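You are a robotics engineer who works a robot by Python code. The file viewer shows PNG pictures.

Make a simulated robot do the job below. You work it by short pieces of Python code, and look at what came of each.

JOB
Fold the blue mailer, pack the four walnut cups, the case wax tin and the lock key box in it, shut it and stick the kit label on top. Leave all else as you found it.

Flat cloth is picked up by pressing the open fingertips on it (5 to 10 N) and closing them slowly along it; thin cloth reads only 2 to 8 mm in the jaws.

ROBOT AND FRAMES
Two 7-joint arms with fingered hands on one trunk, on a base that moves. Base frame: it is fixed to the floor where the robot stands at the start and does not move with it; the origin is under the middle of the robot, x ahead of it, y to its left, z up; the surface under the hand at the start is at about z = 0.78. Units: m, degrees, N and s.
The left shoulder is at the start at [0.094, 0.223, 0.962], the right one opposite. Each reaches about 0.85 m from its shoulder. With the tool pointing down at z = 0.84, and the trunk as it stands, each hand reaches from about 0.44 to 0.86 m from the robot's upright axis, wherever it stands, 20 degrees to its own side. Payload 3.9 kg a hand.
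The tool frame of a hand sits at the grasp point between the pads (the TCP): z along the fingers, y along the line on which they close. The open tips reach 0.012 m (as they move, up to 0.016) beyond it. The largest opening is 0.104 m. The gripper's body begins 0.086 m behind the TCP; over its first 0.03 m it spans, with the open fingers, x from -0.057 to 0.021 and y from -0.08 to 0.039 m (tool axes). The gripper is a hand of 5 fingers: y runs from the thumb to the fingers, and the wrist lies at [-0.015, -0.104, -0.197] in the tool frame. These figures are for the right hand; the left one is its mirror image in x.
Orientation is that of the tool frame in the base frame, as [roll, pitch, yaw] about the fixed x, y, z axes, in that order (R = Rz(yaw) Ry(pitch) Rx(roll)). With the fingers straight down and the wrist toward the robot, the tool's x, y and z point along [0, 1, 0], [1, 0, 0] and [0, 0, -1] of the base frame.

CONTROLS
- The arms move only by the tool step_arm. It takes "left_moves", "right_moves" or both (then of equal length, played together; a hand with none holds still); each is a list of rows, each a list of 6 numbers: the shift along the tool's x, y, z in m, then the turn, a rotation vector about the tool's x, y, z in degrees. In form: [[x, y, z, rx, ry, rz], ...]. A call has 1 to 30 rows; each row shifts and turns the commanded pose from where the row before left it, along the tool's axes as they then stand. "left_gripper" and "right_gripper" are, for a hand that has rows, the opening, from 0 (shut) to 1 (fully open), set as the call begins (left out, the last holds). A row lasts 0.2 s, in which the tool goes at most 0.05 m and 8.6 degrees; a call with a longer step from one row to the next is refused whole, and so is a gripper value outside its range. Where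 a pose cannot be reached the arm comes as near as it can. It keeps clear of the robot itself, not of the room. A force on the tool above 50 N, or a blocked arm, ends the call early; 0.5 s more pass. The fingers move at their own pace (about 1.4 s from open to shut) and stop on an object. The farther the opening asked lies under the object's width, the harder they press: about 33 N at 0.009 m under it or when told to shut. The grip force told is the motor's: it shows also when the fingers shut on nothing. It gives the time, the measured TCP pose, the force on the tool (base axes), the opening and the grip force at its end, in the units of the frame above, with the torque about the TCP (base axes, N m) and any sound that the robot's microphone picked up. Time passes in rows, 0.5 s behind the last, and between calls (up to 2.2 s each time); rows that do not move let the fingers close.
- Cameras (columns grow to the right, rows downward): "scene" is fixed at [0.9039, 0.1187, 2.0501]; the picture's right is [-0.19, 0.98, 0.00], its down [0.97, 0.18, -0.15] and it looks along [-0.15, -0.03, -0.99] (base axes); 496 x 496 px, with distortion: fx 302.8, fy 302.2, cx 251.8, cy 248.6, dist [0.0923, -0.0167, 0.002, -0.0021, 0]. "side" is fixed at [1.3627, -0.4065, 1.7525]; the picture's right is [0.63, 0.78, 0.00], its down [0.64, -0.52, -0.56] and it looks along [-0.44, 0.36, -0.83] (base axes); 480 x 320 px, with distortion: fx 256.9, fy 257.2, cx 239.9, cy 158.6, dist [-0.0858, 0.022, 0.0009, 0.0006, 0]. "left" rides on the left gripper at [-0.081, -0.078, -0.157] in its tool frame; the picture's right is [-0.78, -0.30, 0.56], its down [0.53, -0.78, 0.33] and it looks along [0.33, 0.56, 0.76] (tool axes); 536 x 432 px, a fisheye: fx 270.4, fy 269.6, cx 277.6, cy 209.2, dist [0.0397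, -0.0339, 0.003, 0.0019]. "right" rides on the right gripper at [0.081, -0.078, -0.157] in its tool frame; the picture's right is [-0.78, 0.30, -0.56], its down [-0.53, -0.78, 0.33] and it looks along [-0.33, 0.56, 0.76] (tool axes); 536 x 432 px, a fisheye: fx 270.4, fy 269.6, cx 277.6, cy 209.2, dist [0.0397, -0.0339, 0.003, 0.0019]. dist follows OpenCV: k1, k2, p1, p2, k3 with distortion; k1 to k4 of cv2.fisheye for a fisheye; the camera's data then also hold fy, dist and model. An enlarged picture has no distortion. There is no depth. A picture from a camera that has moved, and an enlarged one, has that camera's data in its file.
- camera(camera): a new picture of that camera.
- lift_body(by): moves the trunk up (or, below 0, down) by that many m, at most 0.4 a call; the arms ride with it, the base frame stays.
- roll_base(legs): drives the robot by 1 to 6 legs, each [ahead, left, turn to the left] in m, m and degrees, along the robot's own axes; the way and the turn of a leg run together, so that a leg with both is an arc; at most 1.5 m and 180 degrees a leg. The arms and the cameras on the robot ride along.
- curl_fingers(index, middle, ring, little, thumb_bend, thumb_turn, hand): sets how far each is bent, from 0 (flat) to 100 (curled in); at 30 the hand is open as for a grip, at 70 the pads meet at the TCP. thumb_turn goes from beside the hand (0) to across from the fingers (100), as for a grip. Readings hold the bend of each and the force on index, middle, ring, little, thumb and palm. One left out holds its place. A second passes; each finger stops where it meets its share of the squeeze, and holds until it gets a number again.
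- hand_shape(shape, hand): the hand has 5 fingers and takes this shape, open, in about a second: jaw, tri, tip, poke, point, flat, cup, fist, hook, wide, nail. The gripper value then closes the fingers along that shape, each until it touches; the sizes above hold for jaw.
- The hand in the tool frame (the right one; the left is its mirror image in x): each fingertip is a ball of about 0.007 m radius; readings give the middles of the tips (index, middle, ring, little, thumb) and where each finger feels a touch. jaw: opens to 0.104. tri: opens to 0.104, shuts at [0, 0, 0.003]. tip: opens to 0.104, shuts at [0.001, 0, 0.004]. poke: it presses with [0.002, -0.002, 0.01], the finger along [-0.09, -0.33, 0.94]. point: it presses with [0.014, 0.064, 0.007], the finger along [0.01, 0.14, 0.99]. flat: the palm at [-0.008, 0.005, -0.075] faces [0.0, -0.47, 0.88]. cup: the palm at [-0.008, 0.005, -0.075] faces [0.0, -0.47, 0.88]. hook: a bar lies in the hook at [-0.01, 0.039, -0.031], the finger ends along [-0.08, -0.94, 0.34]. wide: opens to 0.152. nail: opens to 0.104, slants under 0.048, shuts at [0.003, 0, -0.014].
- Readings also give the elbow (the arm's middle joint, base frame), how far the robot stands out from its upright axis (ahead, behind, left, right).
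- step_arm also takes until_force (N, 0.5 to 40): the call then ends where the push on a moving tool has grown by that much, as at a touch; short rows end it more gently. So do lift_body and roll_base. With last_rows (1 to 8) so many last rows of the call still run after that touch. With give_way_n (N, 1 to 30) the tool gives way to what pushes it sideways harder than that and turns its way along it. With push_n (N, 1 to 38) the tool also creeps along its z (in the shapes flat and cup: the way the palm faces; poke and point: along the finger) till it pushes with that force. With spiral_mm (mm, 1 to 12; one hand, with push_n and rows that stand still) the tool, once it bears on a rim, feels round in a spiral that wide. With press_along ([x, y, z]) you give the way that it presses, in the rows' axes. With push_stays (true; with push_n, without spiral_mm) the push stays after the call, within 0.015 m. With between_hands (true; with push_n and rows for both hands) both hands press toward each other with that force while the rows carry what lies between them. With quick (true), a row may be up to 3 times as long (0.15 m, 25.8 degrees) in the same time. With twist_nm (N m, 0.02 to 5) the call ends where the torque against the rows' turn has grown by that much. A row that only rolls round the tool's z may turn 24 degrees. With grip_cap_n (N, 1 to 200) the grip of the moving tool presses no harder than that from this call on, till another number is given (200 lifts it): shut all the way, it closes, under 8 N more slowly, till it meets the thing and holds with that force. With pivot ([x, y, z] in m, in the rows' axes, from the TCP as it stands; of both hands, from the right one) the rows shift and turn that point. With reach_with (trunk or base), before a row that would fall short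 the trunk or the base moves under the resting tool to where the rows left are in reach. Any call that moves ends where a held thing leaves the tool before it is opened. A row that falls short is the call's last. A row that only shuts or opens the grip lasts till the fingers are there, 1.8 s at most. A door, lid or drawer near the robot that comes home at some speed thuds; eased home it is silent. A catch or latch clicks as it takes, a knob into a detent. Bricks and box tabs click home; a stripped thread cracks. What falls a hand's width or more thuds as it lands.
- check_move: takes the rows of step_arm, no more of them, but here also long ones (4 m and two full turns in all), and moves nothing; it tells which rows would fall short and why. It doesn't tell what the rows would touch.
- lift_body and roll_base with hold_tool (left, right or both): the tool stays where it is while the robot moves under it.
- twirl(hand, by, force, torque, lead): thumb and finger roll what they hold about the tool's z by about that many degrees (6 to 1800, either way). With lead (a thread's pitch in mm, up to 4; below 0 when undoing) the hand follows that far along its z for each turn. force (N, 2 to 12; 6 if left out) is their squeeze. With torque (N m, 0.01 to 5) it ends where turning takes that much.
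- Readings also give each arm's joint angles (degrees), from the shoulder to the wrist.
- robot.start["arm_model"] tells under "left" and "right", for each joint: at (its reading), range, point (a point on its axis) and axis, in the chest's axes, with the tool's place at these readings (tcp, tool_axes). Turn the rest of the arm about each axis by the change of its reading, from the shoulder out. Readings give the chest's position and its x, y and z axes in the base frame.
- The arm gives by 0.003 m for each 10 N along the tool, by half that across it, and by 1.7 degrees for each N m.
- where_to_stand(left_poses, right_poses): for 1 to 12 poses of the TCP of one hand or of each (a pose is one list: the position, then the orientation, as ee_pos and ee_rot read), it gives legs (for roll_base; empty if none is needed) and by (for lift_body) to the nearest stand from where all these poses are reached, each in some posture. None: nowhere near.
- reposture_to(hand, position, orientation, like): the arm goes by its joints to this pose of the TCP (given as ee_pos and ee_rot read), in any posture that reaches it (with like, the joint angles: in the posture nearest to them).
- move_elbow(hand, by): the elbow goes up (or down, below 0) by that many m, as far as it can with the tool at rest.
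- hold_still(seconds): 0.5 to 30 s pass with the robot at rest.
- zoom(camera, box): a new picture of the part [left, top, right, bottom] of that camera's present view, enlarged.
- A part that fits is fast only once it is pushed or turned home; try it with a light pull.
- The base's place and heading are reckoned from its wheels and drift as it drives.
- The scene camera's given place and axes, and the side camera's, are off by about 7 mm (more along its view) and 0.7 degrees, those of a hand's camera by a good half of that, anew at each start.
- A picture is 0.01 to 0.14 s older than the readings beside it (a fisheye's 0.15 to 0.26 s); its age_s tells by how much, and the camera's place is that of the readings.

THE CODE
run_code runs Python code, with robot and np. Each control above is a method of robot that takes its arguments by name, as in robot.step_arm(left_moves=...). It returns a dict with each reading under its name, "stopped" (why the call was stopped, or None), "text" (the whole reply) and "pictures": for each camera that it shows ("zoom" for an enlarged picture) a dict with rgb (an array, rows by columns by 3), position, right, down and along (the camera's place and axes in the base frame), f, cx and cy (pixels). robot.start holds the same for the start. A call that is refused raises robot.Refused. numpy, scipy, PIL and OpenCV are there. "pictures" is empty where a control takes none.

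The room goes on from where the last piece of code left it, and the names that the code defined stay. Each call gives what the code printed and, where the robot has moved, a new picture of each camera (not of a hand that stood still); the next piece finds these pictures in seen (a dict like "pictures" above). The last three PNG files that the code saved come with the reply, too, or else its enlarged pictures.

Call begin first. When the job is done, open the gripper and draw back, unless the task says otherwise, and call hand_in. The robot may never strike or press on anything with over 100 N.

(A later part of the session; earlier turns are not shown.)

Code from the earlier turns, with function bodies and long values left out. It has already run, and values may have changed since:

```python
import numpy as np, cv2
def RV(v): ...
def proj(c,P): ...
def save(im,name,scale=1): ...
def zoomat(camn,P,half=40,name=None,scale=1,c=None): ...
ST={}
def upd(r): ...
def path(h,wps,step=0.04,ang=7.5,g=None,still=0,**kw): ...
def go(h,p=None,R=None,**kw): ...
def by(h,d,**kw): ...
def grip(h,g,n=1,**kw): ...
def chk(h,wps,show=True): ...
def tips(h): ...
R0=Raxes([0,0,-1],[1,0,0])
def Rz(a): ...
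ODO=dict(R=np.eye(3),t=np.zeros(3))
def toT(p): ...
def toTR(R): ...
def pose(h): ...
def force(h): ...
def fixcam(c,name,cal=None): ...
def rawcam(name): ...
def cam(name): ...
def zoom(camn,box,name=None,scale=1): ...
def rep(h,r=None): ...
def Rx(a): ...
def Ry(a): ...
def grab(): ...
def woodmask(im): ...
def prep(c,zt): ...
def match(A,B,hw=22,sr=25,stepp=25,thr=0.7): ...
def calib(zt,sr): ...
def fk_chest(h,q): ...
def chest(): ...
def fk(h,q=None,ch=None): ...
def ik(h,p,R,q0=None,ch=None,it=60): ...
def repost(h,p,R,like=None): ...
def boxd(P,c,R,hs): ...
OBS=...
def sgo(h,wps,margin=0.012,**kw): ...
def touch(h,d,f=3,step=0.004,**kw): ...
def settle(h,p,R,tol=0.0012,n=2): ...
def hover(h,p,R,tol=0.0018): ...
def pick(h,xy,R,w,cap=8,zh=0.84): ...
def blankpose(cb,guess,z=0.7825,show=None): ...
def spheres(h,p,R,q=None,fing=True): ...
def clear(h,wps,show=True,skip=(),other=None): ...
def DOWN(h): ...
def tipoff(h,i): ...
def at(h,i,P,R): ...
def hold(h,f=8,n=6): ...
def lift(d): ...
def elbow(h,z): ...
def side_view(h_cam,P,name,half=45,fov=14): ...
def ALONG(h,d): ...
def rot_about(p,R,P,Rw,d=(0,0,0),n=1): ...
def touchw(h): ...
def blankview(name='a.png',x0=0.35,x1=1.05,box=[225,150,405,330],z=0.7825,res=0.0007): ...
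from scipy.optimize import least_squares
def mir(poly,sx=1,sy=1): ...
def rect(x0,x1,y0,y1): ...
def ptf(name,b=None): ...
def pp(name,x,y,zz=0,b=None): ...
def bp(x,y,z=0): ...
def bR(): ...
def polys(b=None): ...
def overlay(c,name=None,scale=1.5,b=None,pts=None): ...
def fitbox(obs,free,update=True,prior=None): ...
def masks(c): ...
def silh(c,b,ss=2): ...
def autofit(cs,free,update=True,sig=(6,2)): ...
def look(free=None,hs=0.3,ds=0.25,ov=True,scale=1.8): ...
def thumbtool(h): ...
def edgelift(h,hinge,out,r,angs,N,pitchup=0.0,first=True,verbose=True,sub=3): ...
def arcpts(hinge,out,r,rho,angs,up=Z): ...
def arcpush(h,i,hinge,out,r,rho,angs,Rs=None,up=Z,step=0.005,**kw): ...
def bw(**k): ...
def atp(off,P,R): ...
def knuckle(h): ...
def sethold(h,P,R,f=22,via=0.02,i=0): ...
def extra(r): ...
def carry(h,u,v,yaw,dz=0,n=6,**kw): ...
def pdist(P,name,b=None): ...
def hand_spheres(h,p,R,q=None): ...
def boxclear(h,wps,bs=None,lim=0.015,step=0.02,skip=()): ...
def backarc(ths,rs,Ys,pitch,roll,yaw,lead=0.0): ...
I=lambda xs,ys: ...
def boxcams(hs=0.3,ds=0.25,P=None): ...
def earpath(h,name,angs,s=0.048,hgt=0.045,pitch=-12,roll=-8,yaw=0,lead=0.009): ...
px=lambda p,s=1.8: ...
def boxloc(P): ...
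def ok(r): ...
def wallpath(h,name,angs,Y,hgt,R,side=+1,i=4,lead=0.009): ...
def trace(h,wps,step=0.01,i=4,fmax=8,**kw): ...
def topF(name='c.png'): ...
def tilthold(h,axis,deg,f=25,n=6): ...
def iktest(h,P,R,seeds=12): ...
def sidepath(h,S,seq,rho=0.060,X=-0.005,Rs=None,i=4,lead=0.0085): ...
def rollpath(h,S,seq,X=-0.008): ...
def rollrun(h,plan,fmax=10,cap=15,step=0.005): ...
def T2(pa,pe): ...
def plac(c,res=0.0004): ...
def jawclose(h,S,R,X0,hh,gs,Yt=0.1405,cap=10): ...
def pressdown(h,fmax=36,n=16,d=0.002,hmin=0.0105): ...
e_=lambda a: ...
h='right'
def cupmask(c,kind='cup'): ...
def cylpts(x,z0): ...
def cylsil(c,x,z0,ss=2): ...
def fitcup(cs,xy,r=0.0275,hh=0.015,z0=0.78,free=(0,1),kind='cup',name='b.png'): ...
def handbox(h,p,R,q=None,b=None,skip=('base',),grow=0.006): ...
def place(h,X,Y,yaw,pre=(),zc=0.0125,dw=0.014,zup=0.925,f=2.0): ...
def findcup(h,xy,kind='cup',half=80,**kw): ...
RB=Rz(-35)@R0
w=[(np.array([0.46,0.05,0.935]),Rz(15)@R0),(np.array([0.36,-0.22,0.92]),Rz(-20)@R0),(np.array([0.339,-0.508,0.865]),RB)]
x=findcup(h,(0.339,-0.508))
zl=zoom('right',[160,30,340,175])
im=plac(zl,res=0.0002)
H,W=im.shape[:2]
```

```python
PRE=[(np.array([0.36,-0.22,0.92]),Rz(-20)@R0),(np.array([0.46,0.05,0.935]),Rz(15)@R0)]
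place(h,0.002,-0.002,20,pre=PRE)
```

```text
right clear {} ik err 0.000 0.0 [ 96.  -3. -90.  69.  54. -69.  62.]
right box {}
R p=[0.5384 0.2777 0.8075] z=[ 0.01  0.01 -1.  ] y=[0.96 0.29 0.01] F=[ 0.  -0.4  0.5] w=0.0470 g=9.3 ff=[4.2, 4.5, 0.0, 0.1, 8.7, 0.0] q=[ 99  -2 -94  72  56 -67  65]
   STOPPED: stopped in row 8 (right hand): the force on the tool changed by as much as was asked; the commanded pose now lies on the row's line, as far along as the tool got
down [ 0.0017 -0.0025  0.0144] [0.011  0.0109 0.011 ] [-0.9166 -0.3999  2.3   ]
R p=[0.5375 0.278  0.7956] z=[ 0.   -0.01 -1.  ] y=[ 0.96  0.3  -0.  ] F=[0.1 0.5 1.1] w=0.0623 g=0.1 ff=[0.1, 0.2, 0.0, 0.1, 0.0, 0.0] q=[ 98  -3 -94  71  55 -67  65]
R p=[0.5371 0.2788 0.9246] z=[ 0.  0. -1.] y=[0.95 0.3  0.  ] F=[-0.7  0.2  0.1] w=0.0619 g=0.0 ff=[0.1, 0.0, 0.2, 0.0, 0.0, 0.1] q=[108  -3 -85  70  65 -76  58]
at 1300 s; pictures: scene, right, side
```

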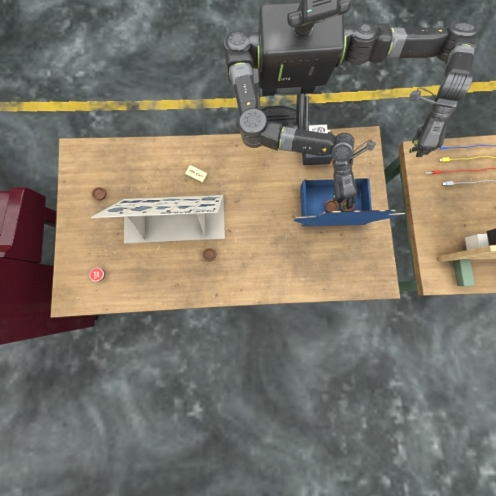

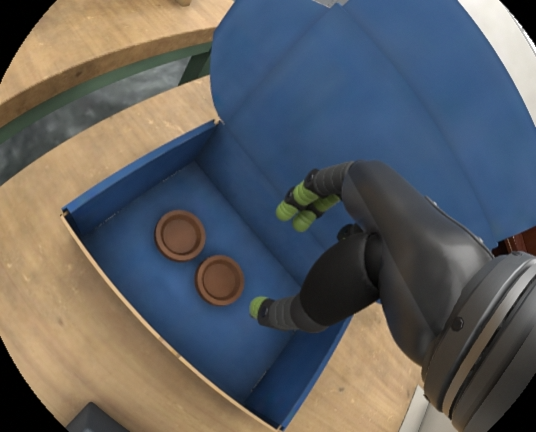

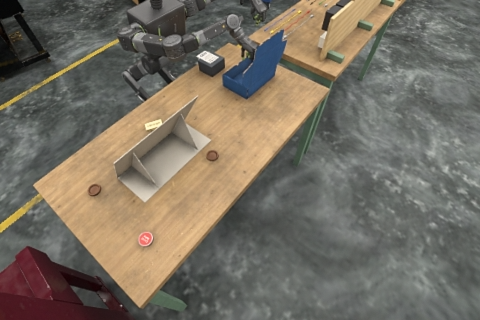

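```python
sgo(h,[(np.array([0.46,0.02,0.95]),Rz(10)@R0),(np.array([0.42,-0.12,0.97]),Rz(0)@R0)],step=0.04,still=1)
zs=zoom('side',[90,0,240,130],'a.png',1.6)
zc=zoom('scene',[0,60,200,360],'b.png',1.5)
c=cam('left'); save(c,'c.png',1.5)
```

```text
right clear {} ik err 0.000 0.0 [112.  66. -77. 124.  76. -87.  57.]
R p=[ 0.423  -0.1177  0.9687] z=[ 0. -0. -1.] y=[ 1.    0.01 -0.  ] F=[ 0.   0.  -0.2] w=0.0619 g=0.0 ff=[0.0, 0.1, 0.0, 0.0, 0.0, 0.0] q=[112  66 -77 124  76 -87  57]
at 1303 s; pictures: scene, right, side, a.png, b.png, c.png
```

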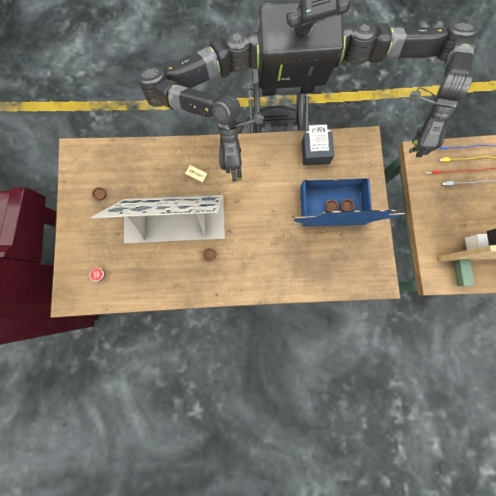

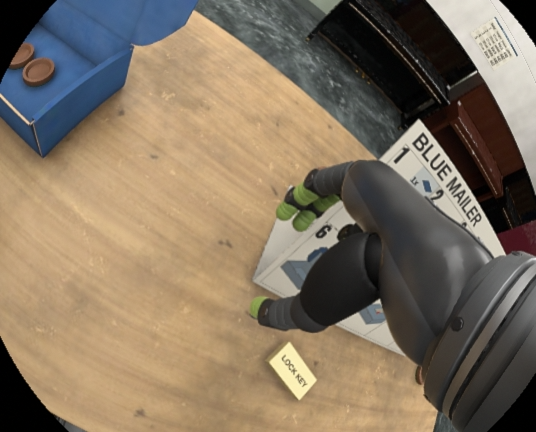

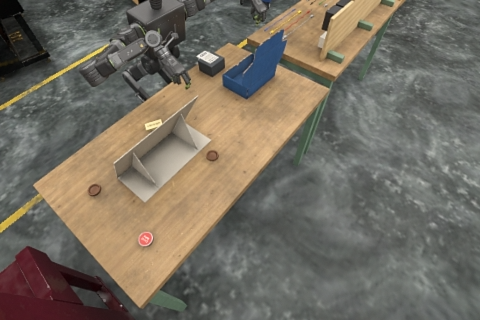

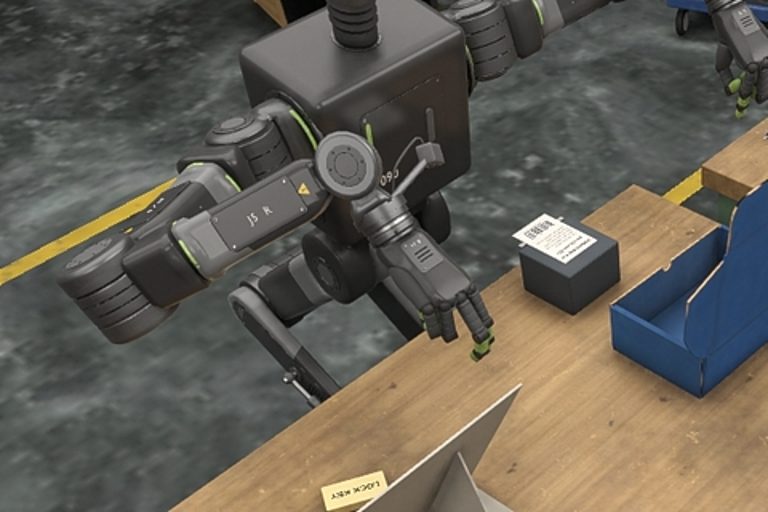

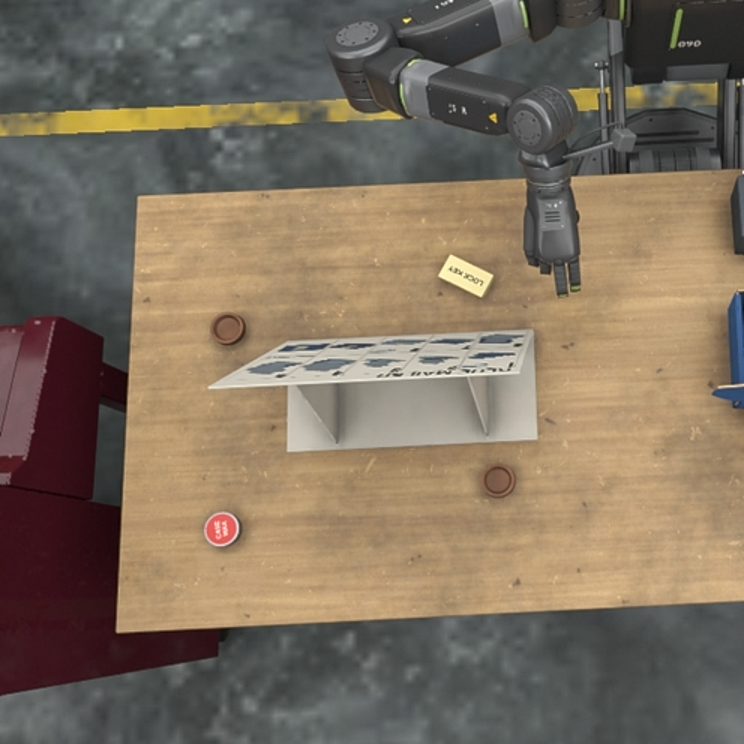

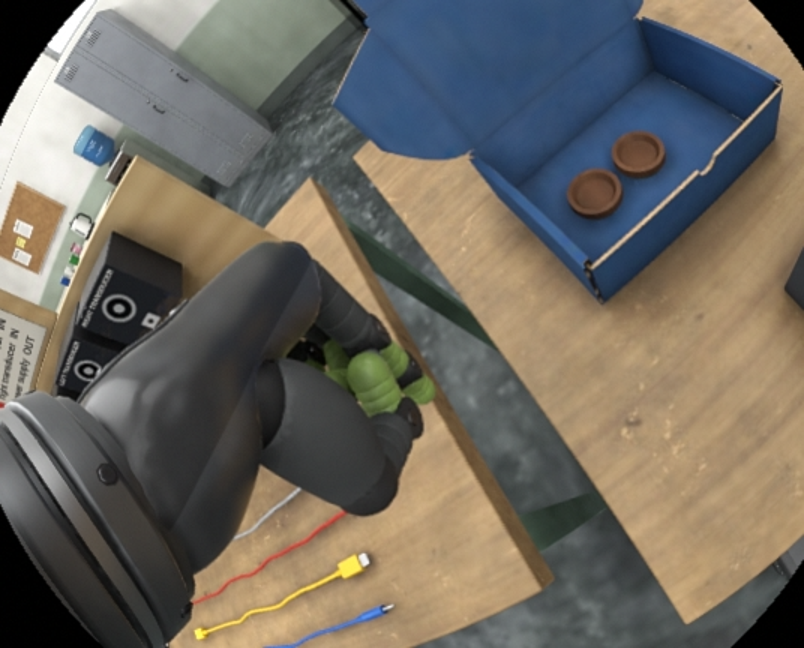

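```python
zc=zoom('scene',[230,0,370,140],'a.png',1.6); print(zc['rgb'].shape, zs['rgb'].shape)
pc,Rc=chest()
def mark(c,Ps,name,scale):
    im=cv2.resize(c['rgb'],None,fx=scale,fy=scale,interpolation=cv2.INTER_CUBIC)
    for P in Ps:
        P=np.array(P); q=(proj(c,P)+0.5)*scale-0.5
        cv2.polylines(im,[np.round(q*16).astype(np.int32)],True,(255,255,0),1,cv2.LINE_AA,4)
    save(im,name)
front=[pc+Rc@[0.11,y,z] for y,z in((-0.12,0.07),(0.12,0.07),(0.12,-0.19),(-0.12,-0.19))]
t=np.linspace(0,6.283,30)
hip=[np.array([-0.09+0.08*np.cos(a),0.137-0.12,0.72+0.08*np.sin(a)]) for a in t]
mark(zc,[front,hip],'a.png',1.6); mark(zs,[front,hip],'b.png',1.6); print(np.array(front))
```

```text
(496, 496, 3) (320, 480, 3)
[[0.0943 0.0151 1.0935]
 [0.0942 0.2551 1.0933]
 [0.0464 0.2549 0.8377]
 [0.0465 0.0149 0.8379]]
at 1303 s; pictures: a.png, b.png
```

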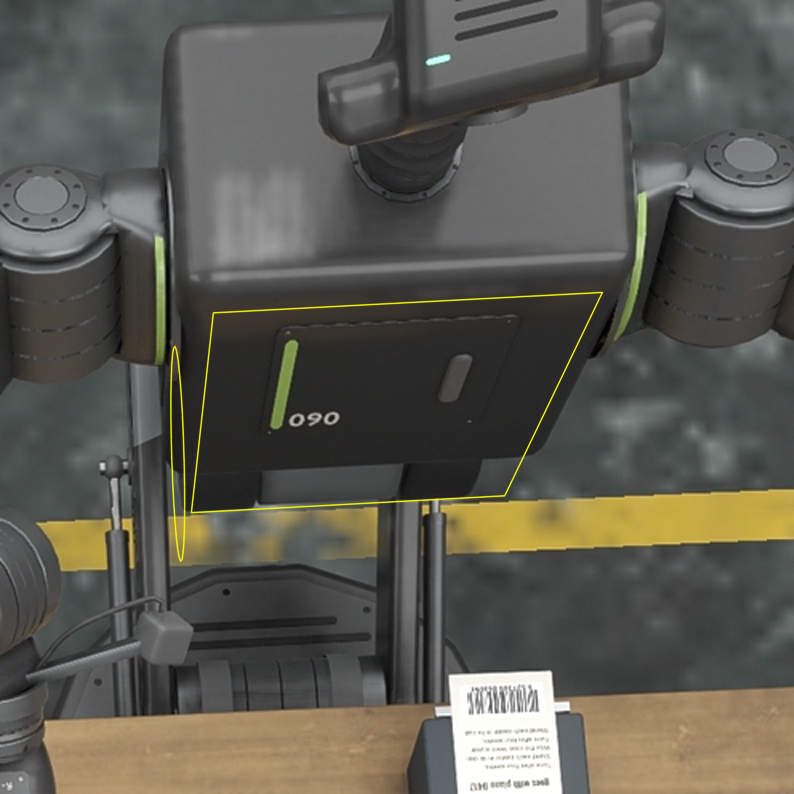

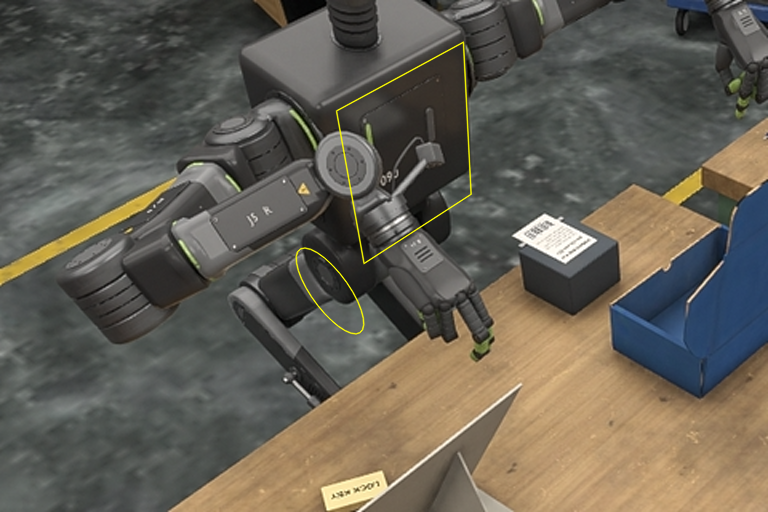

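```python
OBS['plback']=(np.array([0.555,-0.398,0.782]),np.eye(3),np.array([0.097,0.212,0.003]))
def gusset_d(P):
    # two triangular plates behind the placard
    best=np.full(len(P),9.)
    tri_=np.array([[0.46,0.78],[0.65,0.78],[0.585,1.0]],np.float32)
    for v0 in(-0.27,-0.52):
        d2=np.array([max(0,-cv2.pointPolygonTest(tri_*1000,(float(p[0]*1000),float(p[2]*1000)),True))/1000 for p in P])
        best=np.minimum(best,np.hypot(d2,P[:,1]-v0))
    return best
def evalpose(h,p,R,ch,q0):
    q,e1,e2=ik(h,p,R,q0,ch,it=150)
    S_=spheres(h,p,R,None,fing=False); pts=fk(h,q,ch)[2]
    for a,b,r,nm in((5,3,0.05,'fore'),(3,1,0.06,'upper')):
        for t in np.linspace(0,1,10): S_.append((pts[a]*(1-t)+pts[b]*t,r,nm))
    P=np.array([s[0] for s in S_]); rr=np.array([s[1] for s in S_]); out={}
    d=boxd(P,*OBS['placard'])-rr; out['pl']=(round(float(d.min()),3),S_[d.argmin()][2])
    d=gusset_d(P)-rr; out['gus']=(round(float(d.min()),3),S_[d.argmin()][2])
    return q.round(),round(e1,3),out,pts[3].round(2)
pc,Rc=chest(); qL=np.array([96,40,-90,70,70,-50,10.])
for rv in(-0.05,-0.15,-0.25):
    ch=(np.array([0.07+0.023,rv,pc[2]]),Rc)
    for yaw in(-40,-55,-70,-85):
        print(rv,yaw,*evalpose('left',np.array([0.717,-0.255,0.792]),Rz(yaw)@R0,ch,qL))
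for rv in(-0.40,-0.5):
    ch=(np.array([0.07+0.023,rv,pc[2]]),Rc)
    for yaw in(-15,0,15,30):
        print('T',rv,yaw,*evalpose('right',np.array([0.77,-0.705,0.792]),Rz(yaw)@R0,ch,qL))
```

```text
-0.05 -40 [ 94. -23. -86.  23.  77. -50.   8.] 0.0 {'pl': (-0.006, 'fore'), 'gus': (-0.014, 'cam')} [0.42 0.03 1.01]
-0.05 -55 [ 95. -23. -90.  18.  97. -50. -18.] 0.006 {'pl': (0.012, 'cam'), 'gus': (0.011, 'cam')} [0.42 0.03 1.01]
-0.05 -70 [ 95. -23. -90.  14. 110. -54. -41.] 0.016 {'pl': (0.019, 'cam'), 'gus': (0.041, 'cam')} [0.42 0.03 1.01]
-0.05 -85 [ 93. -22. -75.  13. 102. -61. -58.] 0.062 {'pl': (0.033, 'cam'), 'gus': (0.069, 'cam')} [0.43 0.03 1.01]
-0.15 -40 [ 94.   1. -88.  56.  73. -52.  19.] 0.0 {'pl': (-0.006, 'wrist'), 'gus': (-0.014, 'cam')} [0.46 0.06 1.  ]
-0.15 -55 [ 93.  -0. -85.  49.  86. -52.  -8.] 0.0 {'pl': (0.012, 'cam'), 'gus': (0.011, 'cam')} [0.45 0.05 1.  ]
-0.15 -70 [ 93.  -4. -81.  37.  98. -58. -36.] 0.0 {'pl': (0.019, 'cam'), 'gus': (0.041, 'cam')} [0.45 0.03 1.  ]
-0.15 -85 [ 95. -17. -76.   7. 108. -70. -68.] 0.003 {'pl': (0.029, 'fore'), 'gus': (0.069, 'cam')} [ 0.44 -0.04  1.01]
-0.25 -40 [ 94.  17. -88.  70.  75. -52.  16.] 0.0 {'pl': (-0.006, 'wrist'), 'gus': (-0.014, 'cam')} [0.45 0.05 1.  ]
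-0.25 -55 [ 93.  16. -85.  63.  89. -52. -11.] 0.0 {'pl': (0.012, 'cam'), 'gus': (0.011, 'cam')} [0.45 0.05 1.  ]
-0.25 -70 [ 92.  13. -82.  53. 100. -59. -36.] 0.0 {'pl': (0.019, 'cam'), 'gus': (0.041, 'cam')} [0.45 0.03 0.99]
-0.25 -85 [ 92.   7. -79.  39. 108. -69. -60.] 0.0 {'pl': (0.033, 'cam'), 'gus': (0.069, 'cam')} [ 0.45 -0.01  0.99]
T -0.4 -15 [ 95.  40. -90.  69.  59. -60.  53.] 0.0 {'pl': (0.048, 'wrist'), 'gus': (0.12, 'cam')} [ 0.39 -0.82  1.01]
T -0.4 0 [ 94.  42. -89.  67.  68. -53.  32.] 0.0 {'pl': (0.07, 'wrist'), 'gus': (0.116, 'cam')} [ 0.38 -0.83  1.01]
T -0.4 15 [ 93.  43. -86.  63.  82. -50.   6.] 0.0 {'pl': (0.078, 'cam'), 'gus': (0.124, 'cam')} [ 0.38 -0.83  1.01]
T -0.4 30 [ 92.  41. -82.  55.  96. -53. -21.] 0.0 {'pl': (0.082, 'cam'), 'gus': (0.144, 'cam')} [ 0.39 -0.82  1.  ]
T -0.5 -15 [ 95.  30. -90.  70.  54. -66.  63.] 0.0 {'pl': (0.048, 'wrist'), 'gus': (0.12, 'cam')} [ 0.42 -0.87  1.01]
T -0.5 0 [ 95.  33. -90.  70.  61. -58.  46.] 0.0 {'pl': (0.07, 'wrist'), 'gus': (0.116, 'cam')} [ 0.41 -0.89  1.01]
T -0.5 15 [ 94.  35. -88.  68.  72. -52.  23.] 0.0 {'pl': (0.078, 'cam'), 'gus': (0.124, 'cam')} [ 0.41 -0.89  1.01]
T -0.5 30 [ 93.  34. -85.  62.  86. -51.  -3.] 0.0 {'pl': (0.082, 'cam'), 'gus': (0.144, 'cam')} [ 0.41 -0.89  1.  ]
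at 1303 s; pictures: none, as the robot has not moved
```

```python
src='''
def woodimg(c,x0,x1,y0,y1,res=0.001):
    xs=np.arange(x1,x0,-res); ys=np.arange(y1,y0,-res); X,Y=np.meshgrid(xs,ys,indexing='ij'); P=np.c_[X.ravel(),Y.ravel(),np.full(X.size,0.78)]
    uv=proj(c,P).reshape(*X.shape,2).astype(np.float32); im=cv2.remap(c['rgb'],uv[...,0],uv[...,1],cv2.INTER_CUBIC)
    D=P-c['position']; n=np.linalg.norm(D,axis=1); okk=((D@c['along'])/n>0.45)&(-D[:,2]/n>0.45)
    hsv=cv2.cvtColor(im,cv2.COLOR_RGB2HSV); m=(hsv[...,0]>=11)&(hsv[...,0]<=25)&(hsv[...,1]>55)&(hsv[...,2]>60)&okk.reshape(X.shape)
    m=cv2.erode(m.astype(np.uint8),np.ones((5,5),np.uint8)).astype(np.float32); g=np.log(im.astype(np.float32).sum(2)+5)
    bl=lambda s: cv2.GaussianBlur(g*m,(0,0),s)/np.maximum(cv2.GaussianBlur(m,(0,0),s),1e-3)
    return (bl(1.3)-bl(8))*m,m,X,Y
def odofix(hs=('left','right'),update=True,sr=22,hw=28):
    A_s=[];B_s=[]
    for h in hs:
        c=cam(h); p=c['position']; t=(0.78-p[2])/min(c['along'][2],-0.5); ctr=p+c['along']*t; ctr=(ctr+p)/2
        ctr[0]=np.clip(ctr[0],0.35,0.75); ctr[1]=np.clip(ctr[1],-0.7,0.35); reg=(ctr[0]-0.25,ctr[0]+0.25,ctr[1]-0.25,ctr[1]+0.25)
        c0=fixcam(robot.start['pictures']['scene'],'scene'); u,v=proj(c0,[ctr[0],ctr[1],0.78]); k=66
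        u=np.clip(u,k,496-k); s=zoom('scene',[u-k,v-k,u+k,v+k])
        A,ma,X,Y=woodimg(c,*reg); B,mb,_,_=woodimg(s,*reg); n=0
        for i in range(hw+sr,A.shape[0]-hw-sr,18):
            for j in range(hw+sr,A.shape[1]-hw-sr,18):
                if ma[i-hw:i+hw,j-hw:j+hw].mean()<0.97 or mb[i-hw:i+hw,j-hw:j+hw].mean()<0.85: continue
                M=cv2.matchTemplate(B[i-hw-sr:i+hw+sr,j-hw-sr:j+hw+sr],A[i-hw:i+hw,j-hw:j+hw],cv2.TM_CCOEFF_NORMED); _,mx,_,(b,a)=cv2.minMaxLoc(M)
                if mx>0.6 and 0<a<2*sr and 0<b<2*sr:
                    A_s.append([X[i,j],Y[i,j]]); B_s.append([X[i,j]-(a-sr)*0.001,Y[i,j]-(b-sr)*0.001]); n+=1
        print(h,n,'matches',(np.median(np.array(B_s[-n:])-A_s[-n:],0) if n else ''))
    A=np.array(A_s);B=np.array(B_s)
    if len(A)<8: print('too few'); return
    m=A.mean(0)
    def res(x): return np.r_[((A-m)@Rz(x[2])[:2,:2].T+m+x[:2]-B).ravel()*1000,x[2]*1.0]
    s=least_squares(res,np.r_[np.median(B-A,0),0],loss='soft_l1',x_scale=[0.001,0.001,0.3]); x=s.x
    print('odo shift',x[:2],'at',m,'turn %.2f'%x[2],'rms %.1f'%np.sqrt(np.median(res(x)**2)))
    if update:
        Q=Rz(x[2]); m3=np.r_[m,0]; ODO['t']=Q@(ODO['t']-m3)+m3+np.r_[x[:2],0]; ODO['R']=Q@ODO['R']
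    return x
def robotpose():
    x,y,hd=ST['robot x, y, heading']; R=toTR(Rz(hd)); return np.r_[toT([x,y,0])[:2],np.degrees(np.arctan2(R[1,0],R[0,0]))]
def drive(pts,**kw):
    cur=robotpose(); legs=[]
    for p in pts:
        d=Rz(cur[2])[:2,:2].T@(np.array(p[:2])-cur[:2]); legs.append([float(d[0]),float(d[1]),float(p[2]-cur[2])]); cur=np.array(p,float)
    r=upd(robot.roll_base(legs=legs,**kw)); extra(r); print('stopped',r['stopped'],robotpose()); return r
'''
open('lib10.py','a').write(src); exec(src)
print(robotpose()); odofix(update=False)
```

```text
[-0.0515  0.1369  0.    ]
left 83 matches [-0.001  0.   ]
right 312 matches [ 0.001 -0.002]
odo shift [ 0.0005 -0.0012] at [0.4515 0.0593] turn 0.08 rms 0.6
at 1303 s; pictures: 1396_zoom.png, 1398_zoom.png
```

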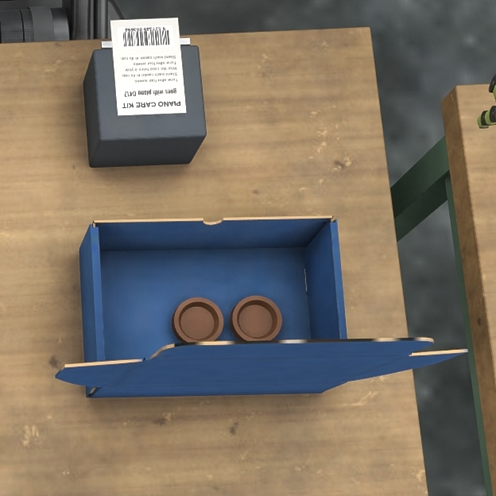

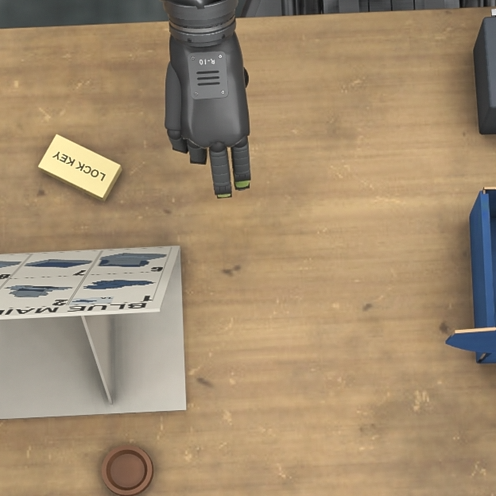

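```python
drive([(-0.05,0.035,0)]); odofix()
RC=Rz(-50)@R0
w=[(np.array([0.34,-0.35,0.93]),Rz(-25)@R0),(np.array([0.36,-0.62,0.89]),Rz(-45)@R0),(np.array([0.43,-0.703,0.865]),RC)]
clear(h,w); chk(h,w); save(cam('right'),'a.png')
```

```text
stopped None [-0.0482  0.0347  0.1   ]
left 90 matches [-0.002  0.002]
right 246 matches [0.002 0.003]
odo shift [0.001  0.0027] at [0.4236 0.0191] turn 0.32 rms 0.5
right clear {} ik err 0.000 0.0 [103.  84. -88.  64.  68. -63.  35.]
every row is in reach
right fingertips at the last pose, as now bent (base frame): [[0.611, -0.605, 0.862], [0.601, -0.619, 0.862], [0.554, -0.604, 0.921], [0.547, -0.613, 0.927], [0.544, -0.566, 0.863]]
at 1304 s; pictures: scene, right, left, side, a.png
```

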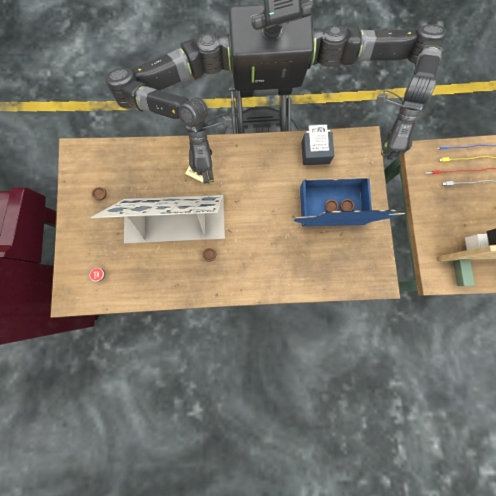

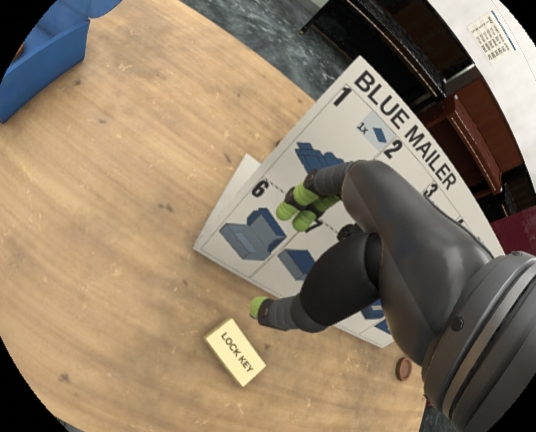

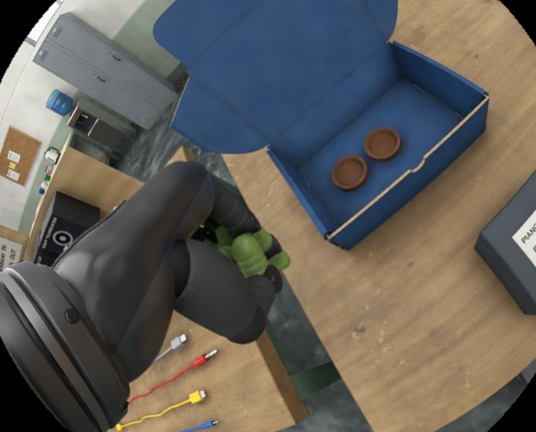

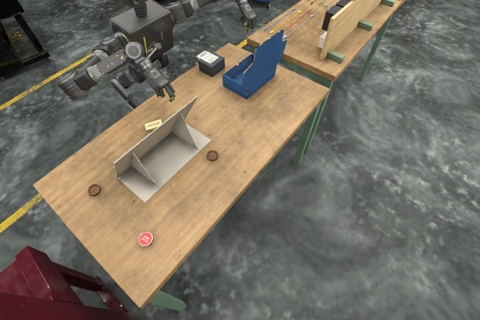

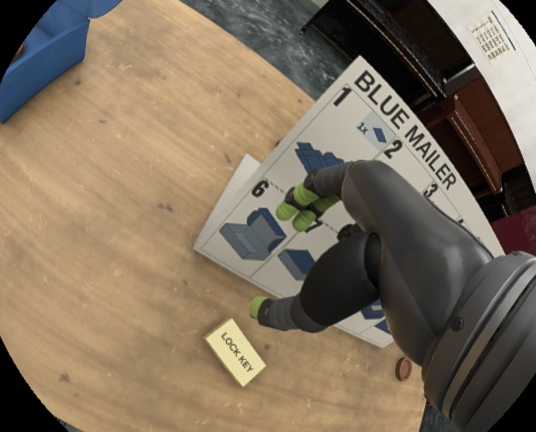

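```python
sgo(h,w,step=0.04,g=0.76,still=2)
x=findcup(h,(0.43,-0.703))
assert np.linalg.norm(x[:2]-[0.43,-0.703])<0.012
pick(h,x[:2],RC,0.055,cap=9)
```

```text
right clear {} ik err 0.000 0.0 [103.  84. -88.  64.  68. -63.  35.]
R p=[ 0.4289 -0.701   0.8669] z=[ 0. -0. -1.] y=[ 0.65 -0.76  0.  ] F=[ 0.8  0.7 -0.1] w=0.0798 g=0.3 ff=[0.1, 0.1, 0.0, 0.0, 0.0, 0.0] q=[ 98  84 -82  65  67 -63  35]
fit [ 0.4323 -0.7018  0.0265  0.015 ]
R p=[ 0.4322 -0.7011  0.8084] z=[-0. -0. -1.] y=[ 0.64 -0.77  0.  ] F=[-0.5  0.2 -0.2] w=0.0798 g=0.1 ff=[0.0, 0.0, 0.1, 0.1, 0.0, 0.1] q=[ 90  84 -85  64  69 -54  39]
   STOPPED: stopped in row 11 (right hand): the force on the tool changed by as much as was asked; the commanded pose now lies on the row's line, as far along as the tool got
touch [ 0.4316 -0.7024  0.7917] [0.7881 0.7878 0.8472 0.8522 0.7889]
R p=[ 0.4324 -0.701   0.7917] z=[ 0. -0. -1.] y=[ 0.64 -0.77  0.  ] F=[-0.3 -1.3  3.3] w=0.0528 g=3.7 ff=[0.6, 2.4, 0.0, 0.0, 1.3, 0.0] q=[ 88  83 -86  64  69 -51  40]
[0.7877 0.7874 0.8471 0.852  0.7881]
R p=[ 0.4301 -0.7011  0.8409] z=[ 0.  0. -1.] y=[ 0.64 -0.77 -0.  ] F=[-0.2 -0.1  0.6] w=0.0466 g=9.0 ff=[4.0, 5.1, 0.1, 0.0, 8.7, 0.1] q=[ 92  84 -81  65  68 -60  37]
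[[0.0084, 0.0278, 0.0039], [-0.0091, 0.0307, 0.0038], [-0.0249, -0.0057, -0.0647], [-0.0372, -0.0062, -0.0702], [0.0001, -0.0331, 0.0028]]
at 1317 s; pictures: scene, right, side, b.png
```

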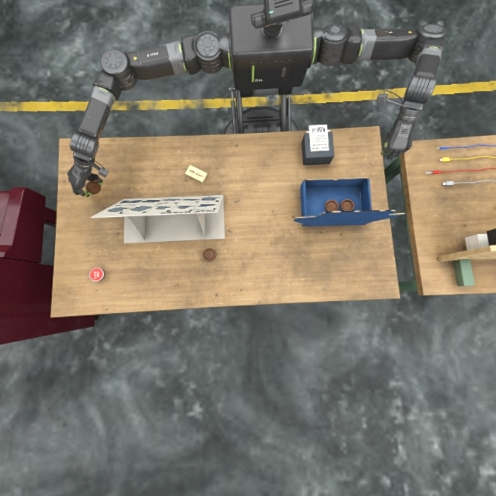

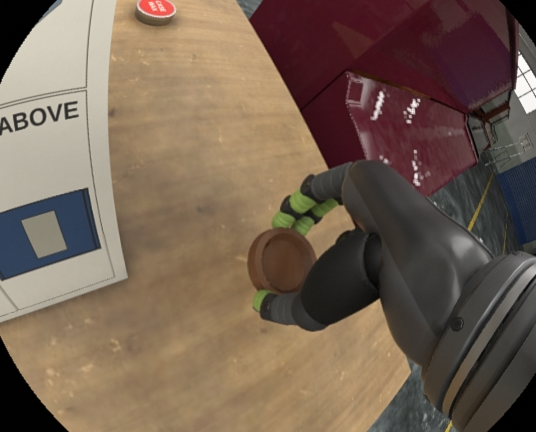

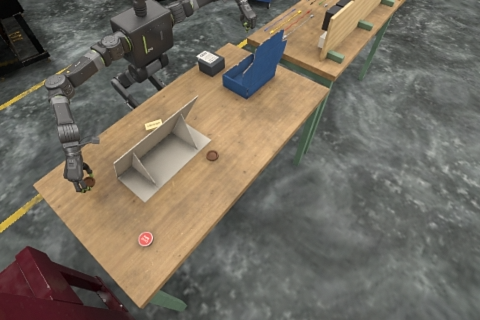

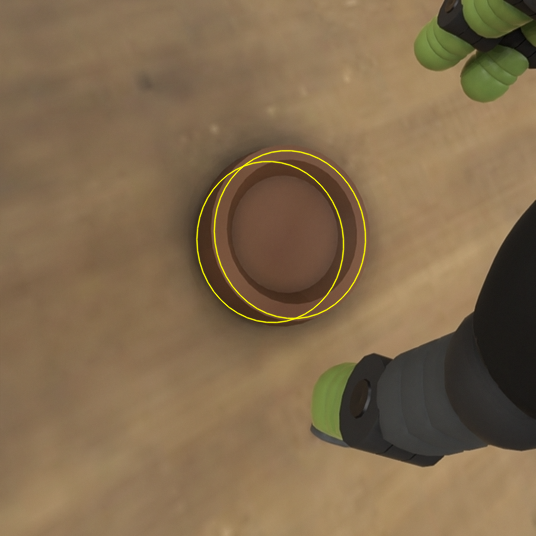

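```python
c_tin=zoomat('right',[0.77,-0.705,0.79],28,'a.png')
PRE=[(np.array([0.36,-0.62,0.89]),Rz(-45)@R0),(np.array([0.35,-0.32,0.93]),Rz(-20)@R0),(np.array([0.45,0.0,0.935]),Rz(15)@R0)]
place(h,0.002,-0.064,25,pre=PRE)
```

```text
right clear {} ik err 0.000 0.0 [ 94.  -9. -87.  63.  53. -67.  55.]
right box {}
R p=[0.5342 0.2168 0.8082] z=[ 0.  0. -1.] y=[0.92 0.39 0.  ] F=[ 0.2 -0.1 -0.2] w=0.0458 g=9.6 ff=[4.2, 4.7, 0.0, 0.0, 8.6, 0.0] q=[ 98  -8 -94  65  58 -64  59]
   STOPPED: stopped in row 9 (right hand): the force on the tool changed by as much as was asked; the commanded pose now lies on the row's line, as far along as the tool got
down [ 0.002  -0.0648  0.0132] [0.009  0.0094 0.0103] [ 0.8995 -0.1047  1.    ]
R p=[0.5348 0.2162 0.7948] z=[ 0. -0. -1.] y=[0.93 0.38 0.  ] F=[0.5 0.9 1. ] w=0.0541 g=0.7 ff=[0.1, 1.2, 0.0, 0.0, 0.3, 0.0] q=[ 96  -8 -93  64  56 -64  59]
R p=[0.534  0.2172 0.9243] z=[-0. -0. -1.] y=[ 0.92  0.39 -0.  ] F=[ 0.3  0.5 -0.7] w=0.0541 g=0.9 ff=[0.0, 0.5, 0.1, 0.1, 0.5, 0.1] q=[107  -8 -84  63  65 -74  52]
at 1336 s; pictures: scene, right, side, a.png
```

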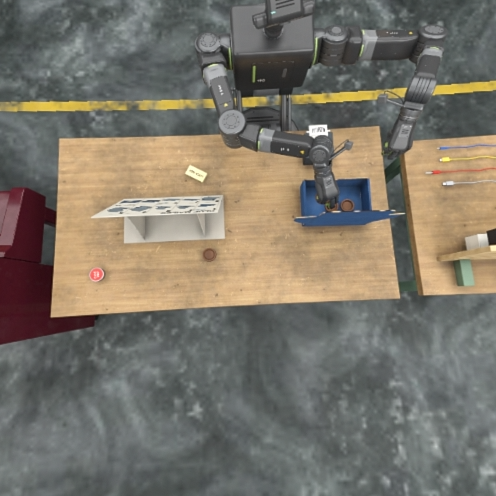

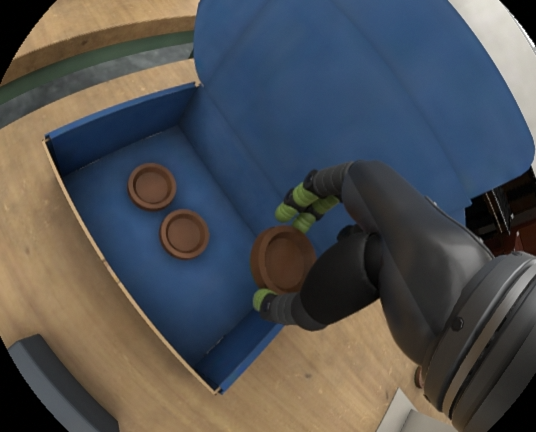

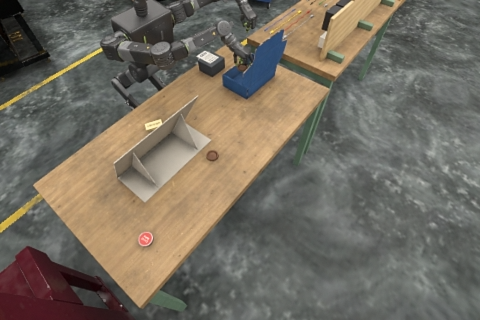

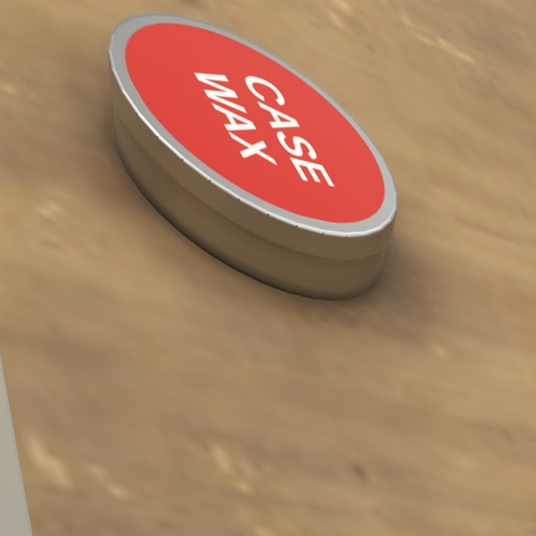

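```python
grip(h,0.0,n=3,grip_cap_n=8); print(ST['right_fingertips'], ST.get('right_touch points'), touchw(h) if 'touchw' in globals() else '')
c=cam('right'); zoomat('right',pose(h)[0],90,'a.png',c=c); c=cam('left'); zoomat('left',pose(h)[0],50,'b.png',c=c)
```

```text
R p=[0.5341 0.217  0.9242] z=[-0. -0. -1.] y=[ 0.92  0.39 -0.  ] F=[-0.3 -0.  -1. ] w=0.0474 g=8.3 ff=[1.3, 5.8, 0.1, 0.0, 7.2, 0.0] q=[107  -8 -84  63  65 -74  52]
[[0.0096, 0.0316, 0.0039], [-0.0094, 0.0345, 0.0037], [-0.0254, -0.0063, -0.0636], [-0.037, -0.0058, -0.0696], [0.0003, -0.0295, 0.0025]] None [array([0.5545, 0.2324, 0.9193]), array([0.5648, 0.2212, 0.9205]), None, None, array([0.5117, 0.207 , 0.9214])]
at 1337 s; pictures: scene, right, side, a.png, b.png
```

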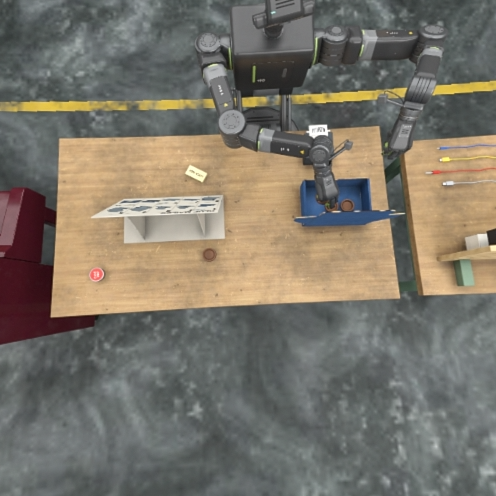

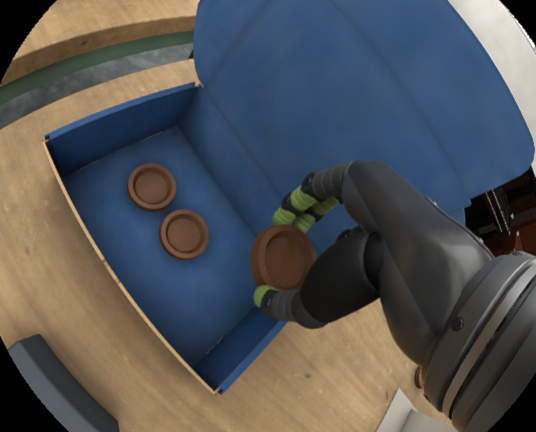

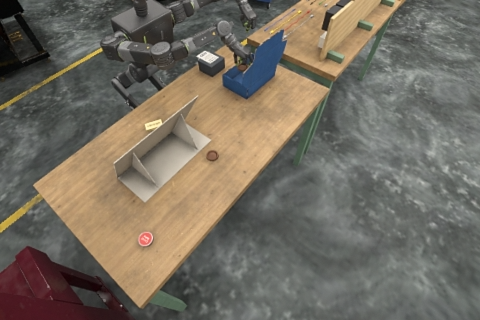

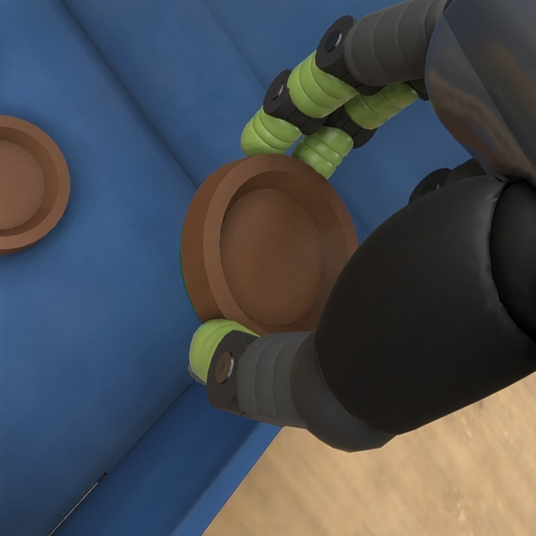

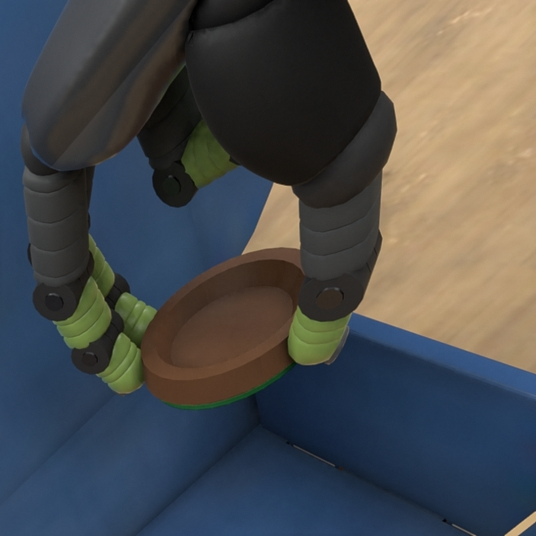

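```python
src='''
def place(h,X,Y,yaw,pre=(),zc=0.0125,wo=0.071,zup=0.925,f=2.0,tol=0.005):
    R=bR()@Rz(yaw)@R0; P=bp(X,Y,0); 
    w=list(pre)+[(np.r_[P[:2],zup],R),(np.r_[P[:2],0.783+zc+0.007+tol],R)]
    m=clear(h,w); bc=boxclear(h,w,skip=('base',),lim=0.012); assert m>0.008 and min([v[0] for v in bc.values()]+[1])>0.002
    ok(path(h,w[:-1],step=0.03,still=2,quiet=True)); hover(h,*w[-2],tol=0.003)
    ok(path(h,w[-1:],step=0.015,still=2,quiet=True)); hover(h,*w[-1]); rep(h)
    r=touch(h,[0,0,-0.018-tol],f=f,step=0.002,quiet=True); print('down',boxloc(pose(h)[0]),boxloc(tips(h))[[0,1,4],2],force(h))
    assert boxloc(pose(h)[0])[2]<zc+tol
    grip(h,wo/0.104,n=6); assert max(ST[h+'_finger forces'])<0.45
    by(h,[0,0,0.03],step=0.006,quiet=True); go(h,np.r_[P[:2],zup],R,step=0.025,still=1)
'''
open('lib10.py','a').write(src); exec(src)
place(h,0.000,-0.066,25,tol=0.012)
```

```text
right clear {} ik err 0.000 0.0 [ 97.  -7. -91.  66.  57. -66.  58.]
right box {}
R p=[0.5325 0.2153 0.8129] z=[ 0.  0. -1.] y=[0.92 0.38 0.  ] F=[-0.5  0.3  0.8] w=0.0472 g=7.8 ff=[1.4, 6.0, 0.0, 0.0, 7.3, 0.0] q=[ 97  -7 -90  66  56 -66  59]
   STOPPED: stopped in row 12 (right hand): the force on the tool changed by as much as was asked; the commanded pose now lies on the row's line, as far along as the tool got
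down [-0.0008 -0.0668  0.0145] [0.011  0.0108 0.0115] [-0.0525  0.2174  0.    ]
R p=[0.532  0.2142 0.7958] z=[ 0.  0. -1.] y=[0.92 0.38 0.  ] F=[ 0.2 -0.5  0.5] w=0.0743 g=0.1 ff=[0.0, 0.6, 0.0, 0.0, 0.1, 0.1] q=[ 95  -7 -92  66  55 -64  60]
Traceback (most recent call last):
  File "code199", line 15, in <module>
    place(h,0.000,-0.066,25,tol=0.012)
    ~~~~~^^^^^^^^^^^^^^^^^^^^^^^^^^^^^
AssertionError
at 1345 s; pictures: scene, right, side
```

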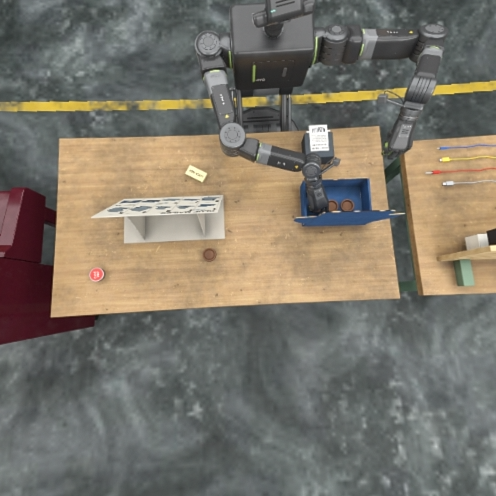

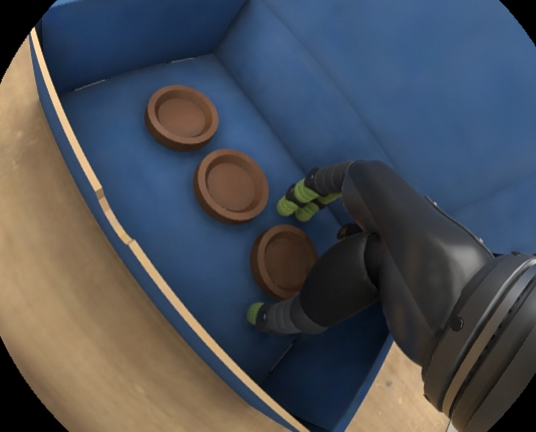

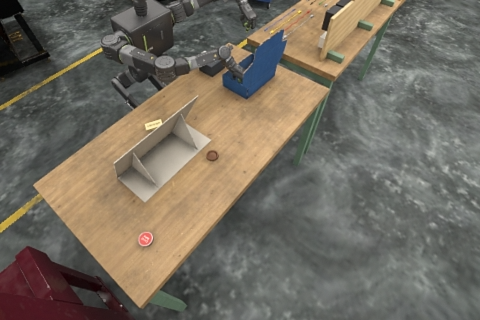

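```python
by(h,[-0.003,0,0.03],step=0.006); go(h,np.r_[bp(-0.005,-0.06,0)[:2],0.925],step=0.025,still=2)
c=cam('right'); cups=[]
for Y in(0.06,-0.002,-0.066):
    P=bp(0,Y,0.01); z=zoomat('right',P,60,c=c); x=fitcup([z],P[:2],r=0.0275,z0=0.7827,name=None); cups.append(boxloc([x[0],x[1],0.79])[:2])
print(np.array(cups)); cs=look(['u','v','yaw']); overlay(c,'c.png',1.5)
```

```text
R p=[0.5295 0.2143 0.824 ] z=[ 0.  0. -1.] y=[0.92 0.38 0.  ] F=[-0.1  0.2 -0.3] w=0.0722 g=0.1 ff=[0.0, 0.0, 0.0, 0.0, 0.0, 0.0] q=[ 98  -7 -90  67  57 -67  59]
R p=[0.5289 0.2228 0.9258] z=[-0.  0. -1.] y=[0.92 0.38 0.  ] F=[ 0.2 -0.4  0.7] w=0.0722 g=0.0 ff=[0.0, 0.0, 0.0, 0.0, 0.1, 0.1] q=[108  -9 -85  64  66 -73  54]
fit [0.541  0.3424 0.0275 0.015 ]
fit [0.5384 0.2777 0.0275 0.015 ]
fit [0.5354 0.2098 0.0275 0.015 ]
[[ 0.003   0.0616]
 [ 0.0031 -0.003 ]
 [ 0.0029 -0.0711]]
{'u': 0.5353, 'v': 0.2809, 'yaw': -2.4}
at 1348 s; pictures: scene, right, side, a.png, b.png, c.png
```

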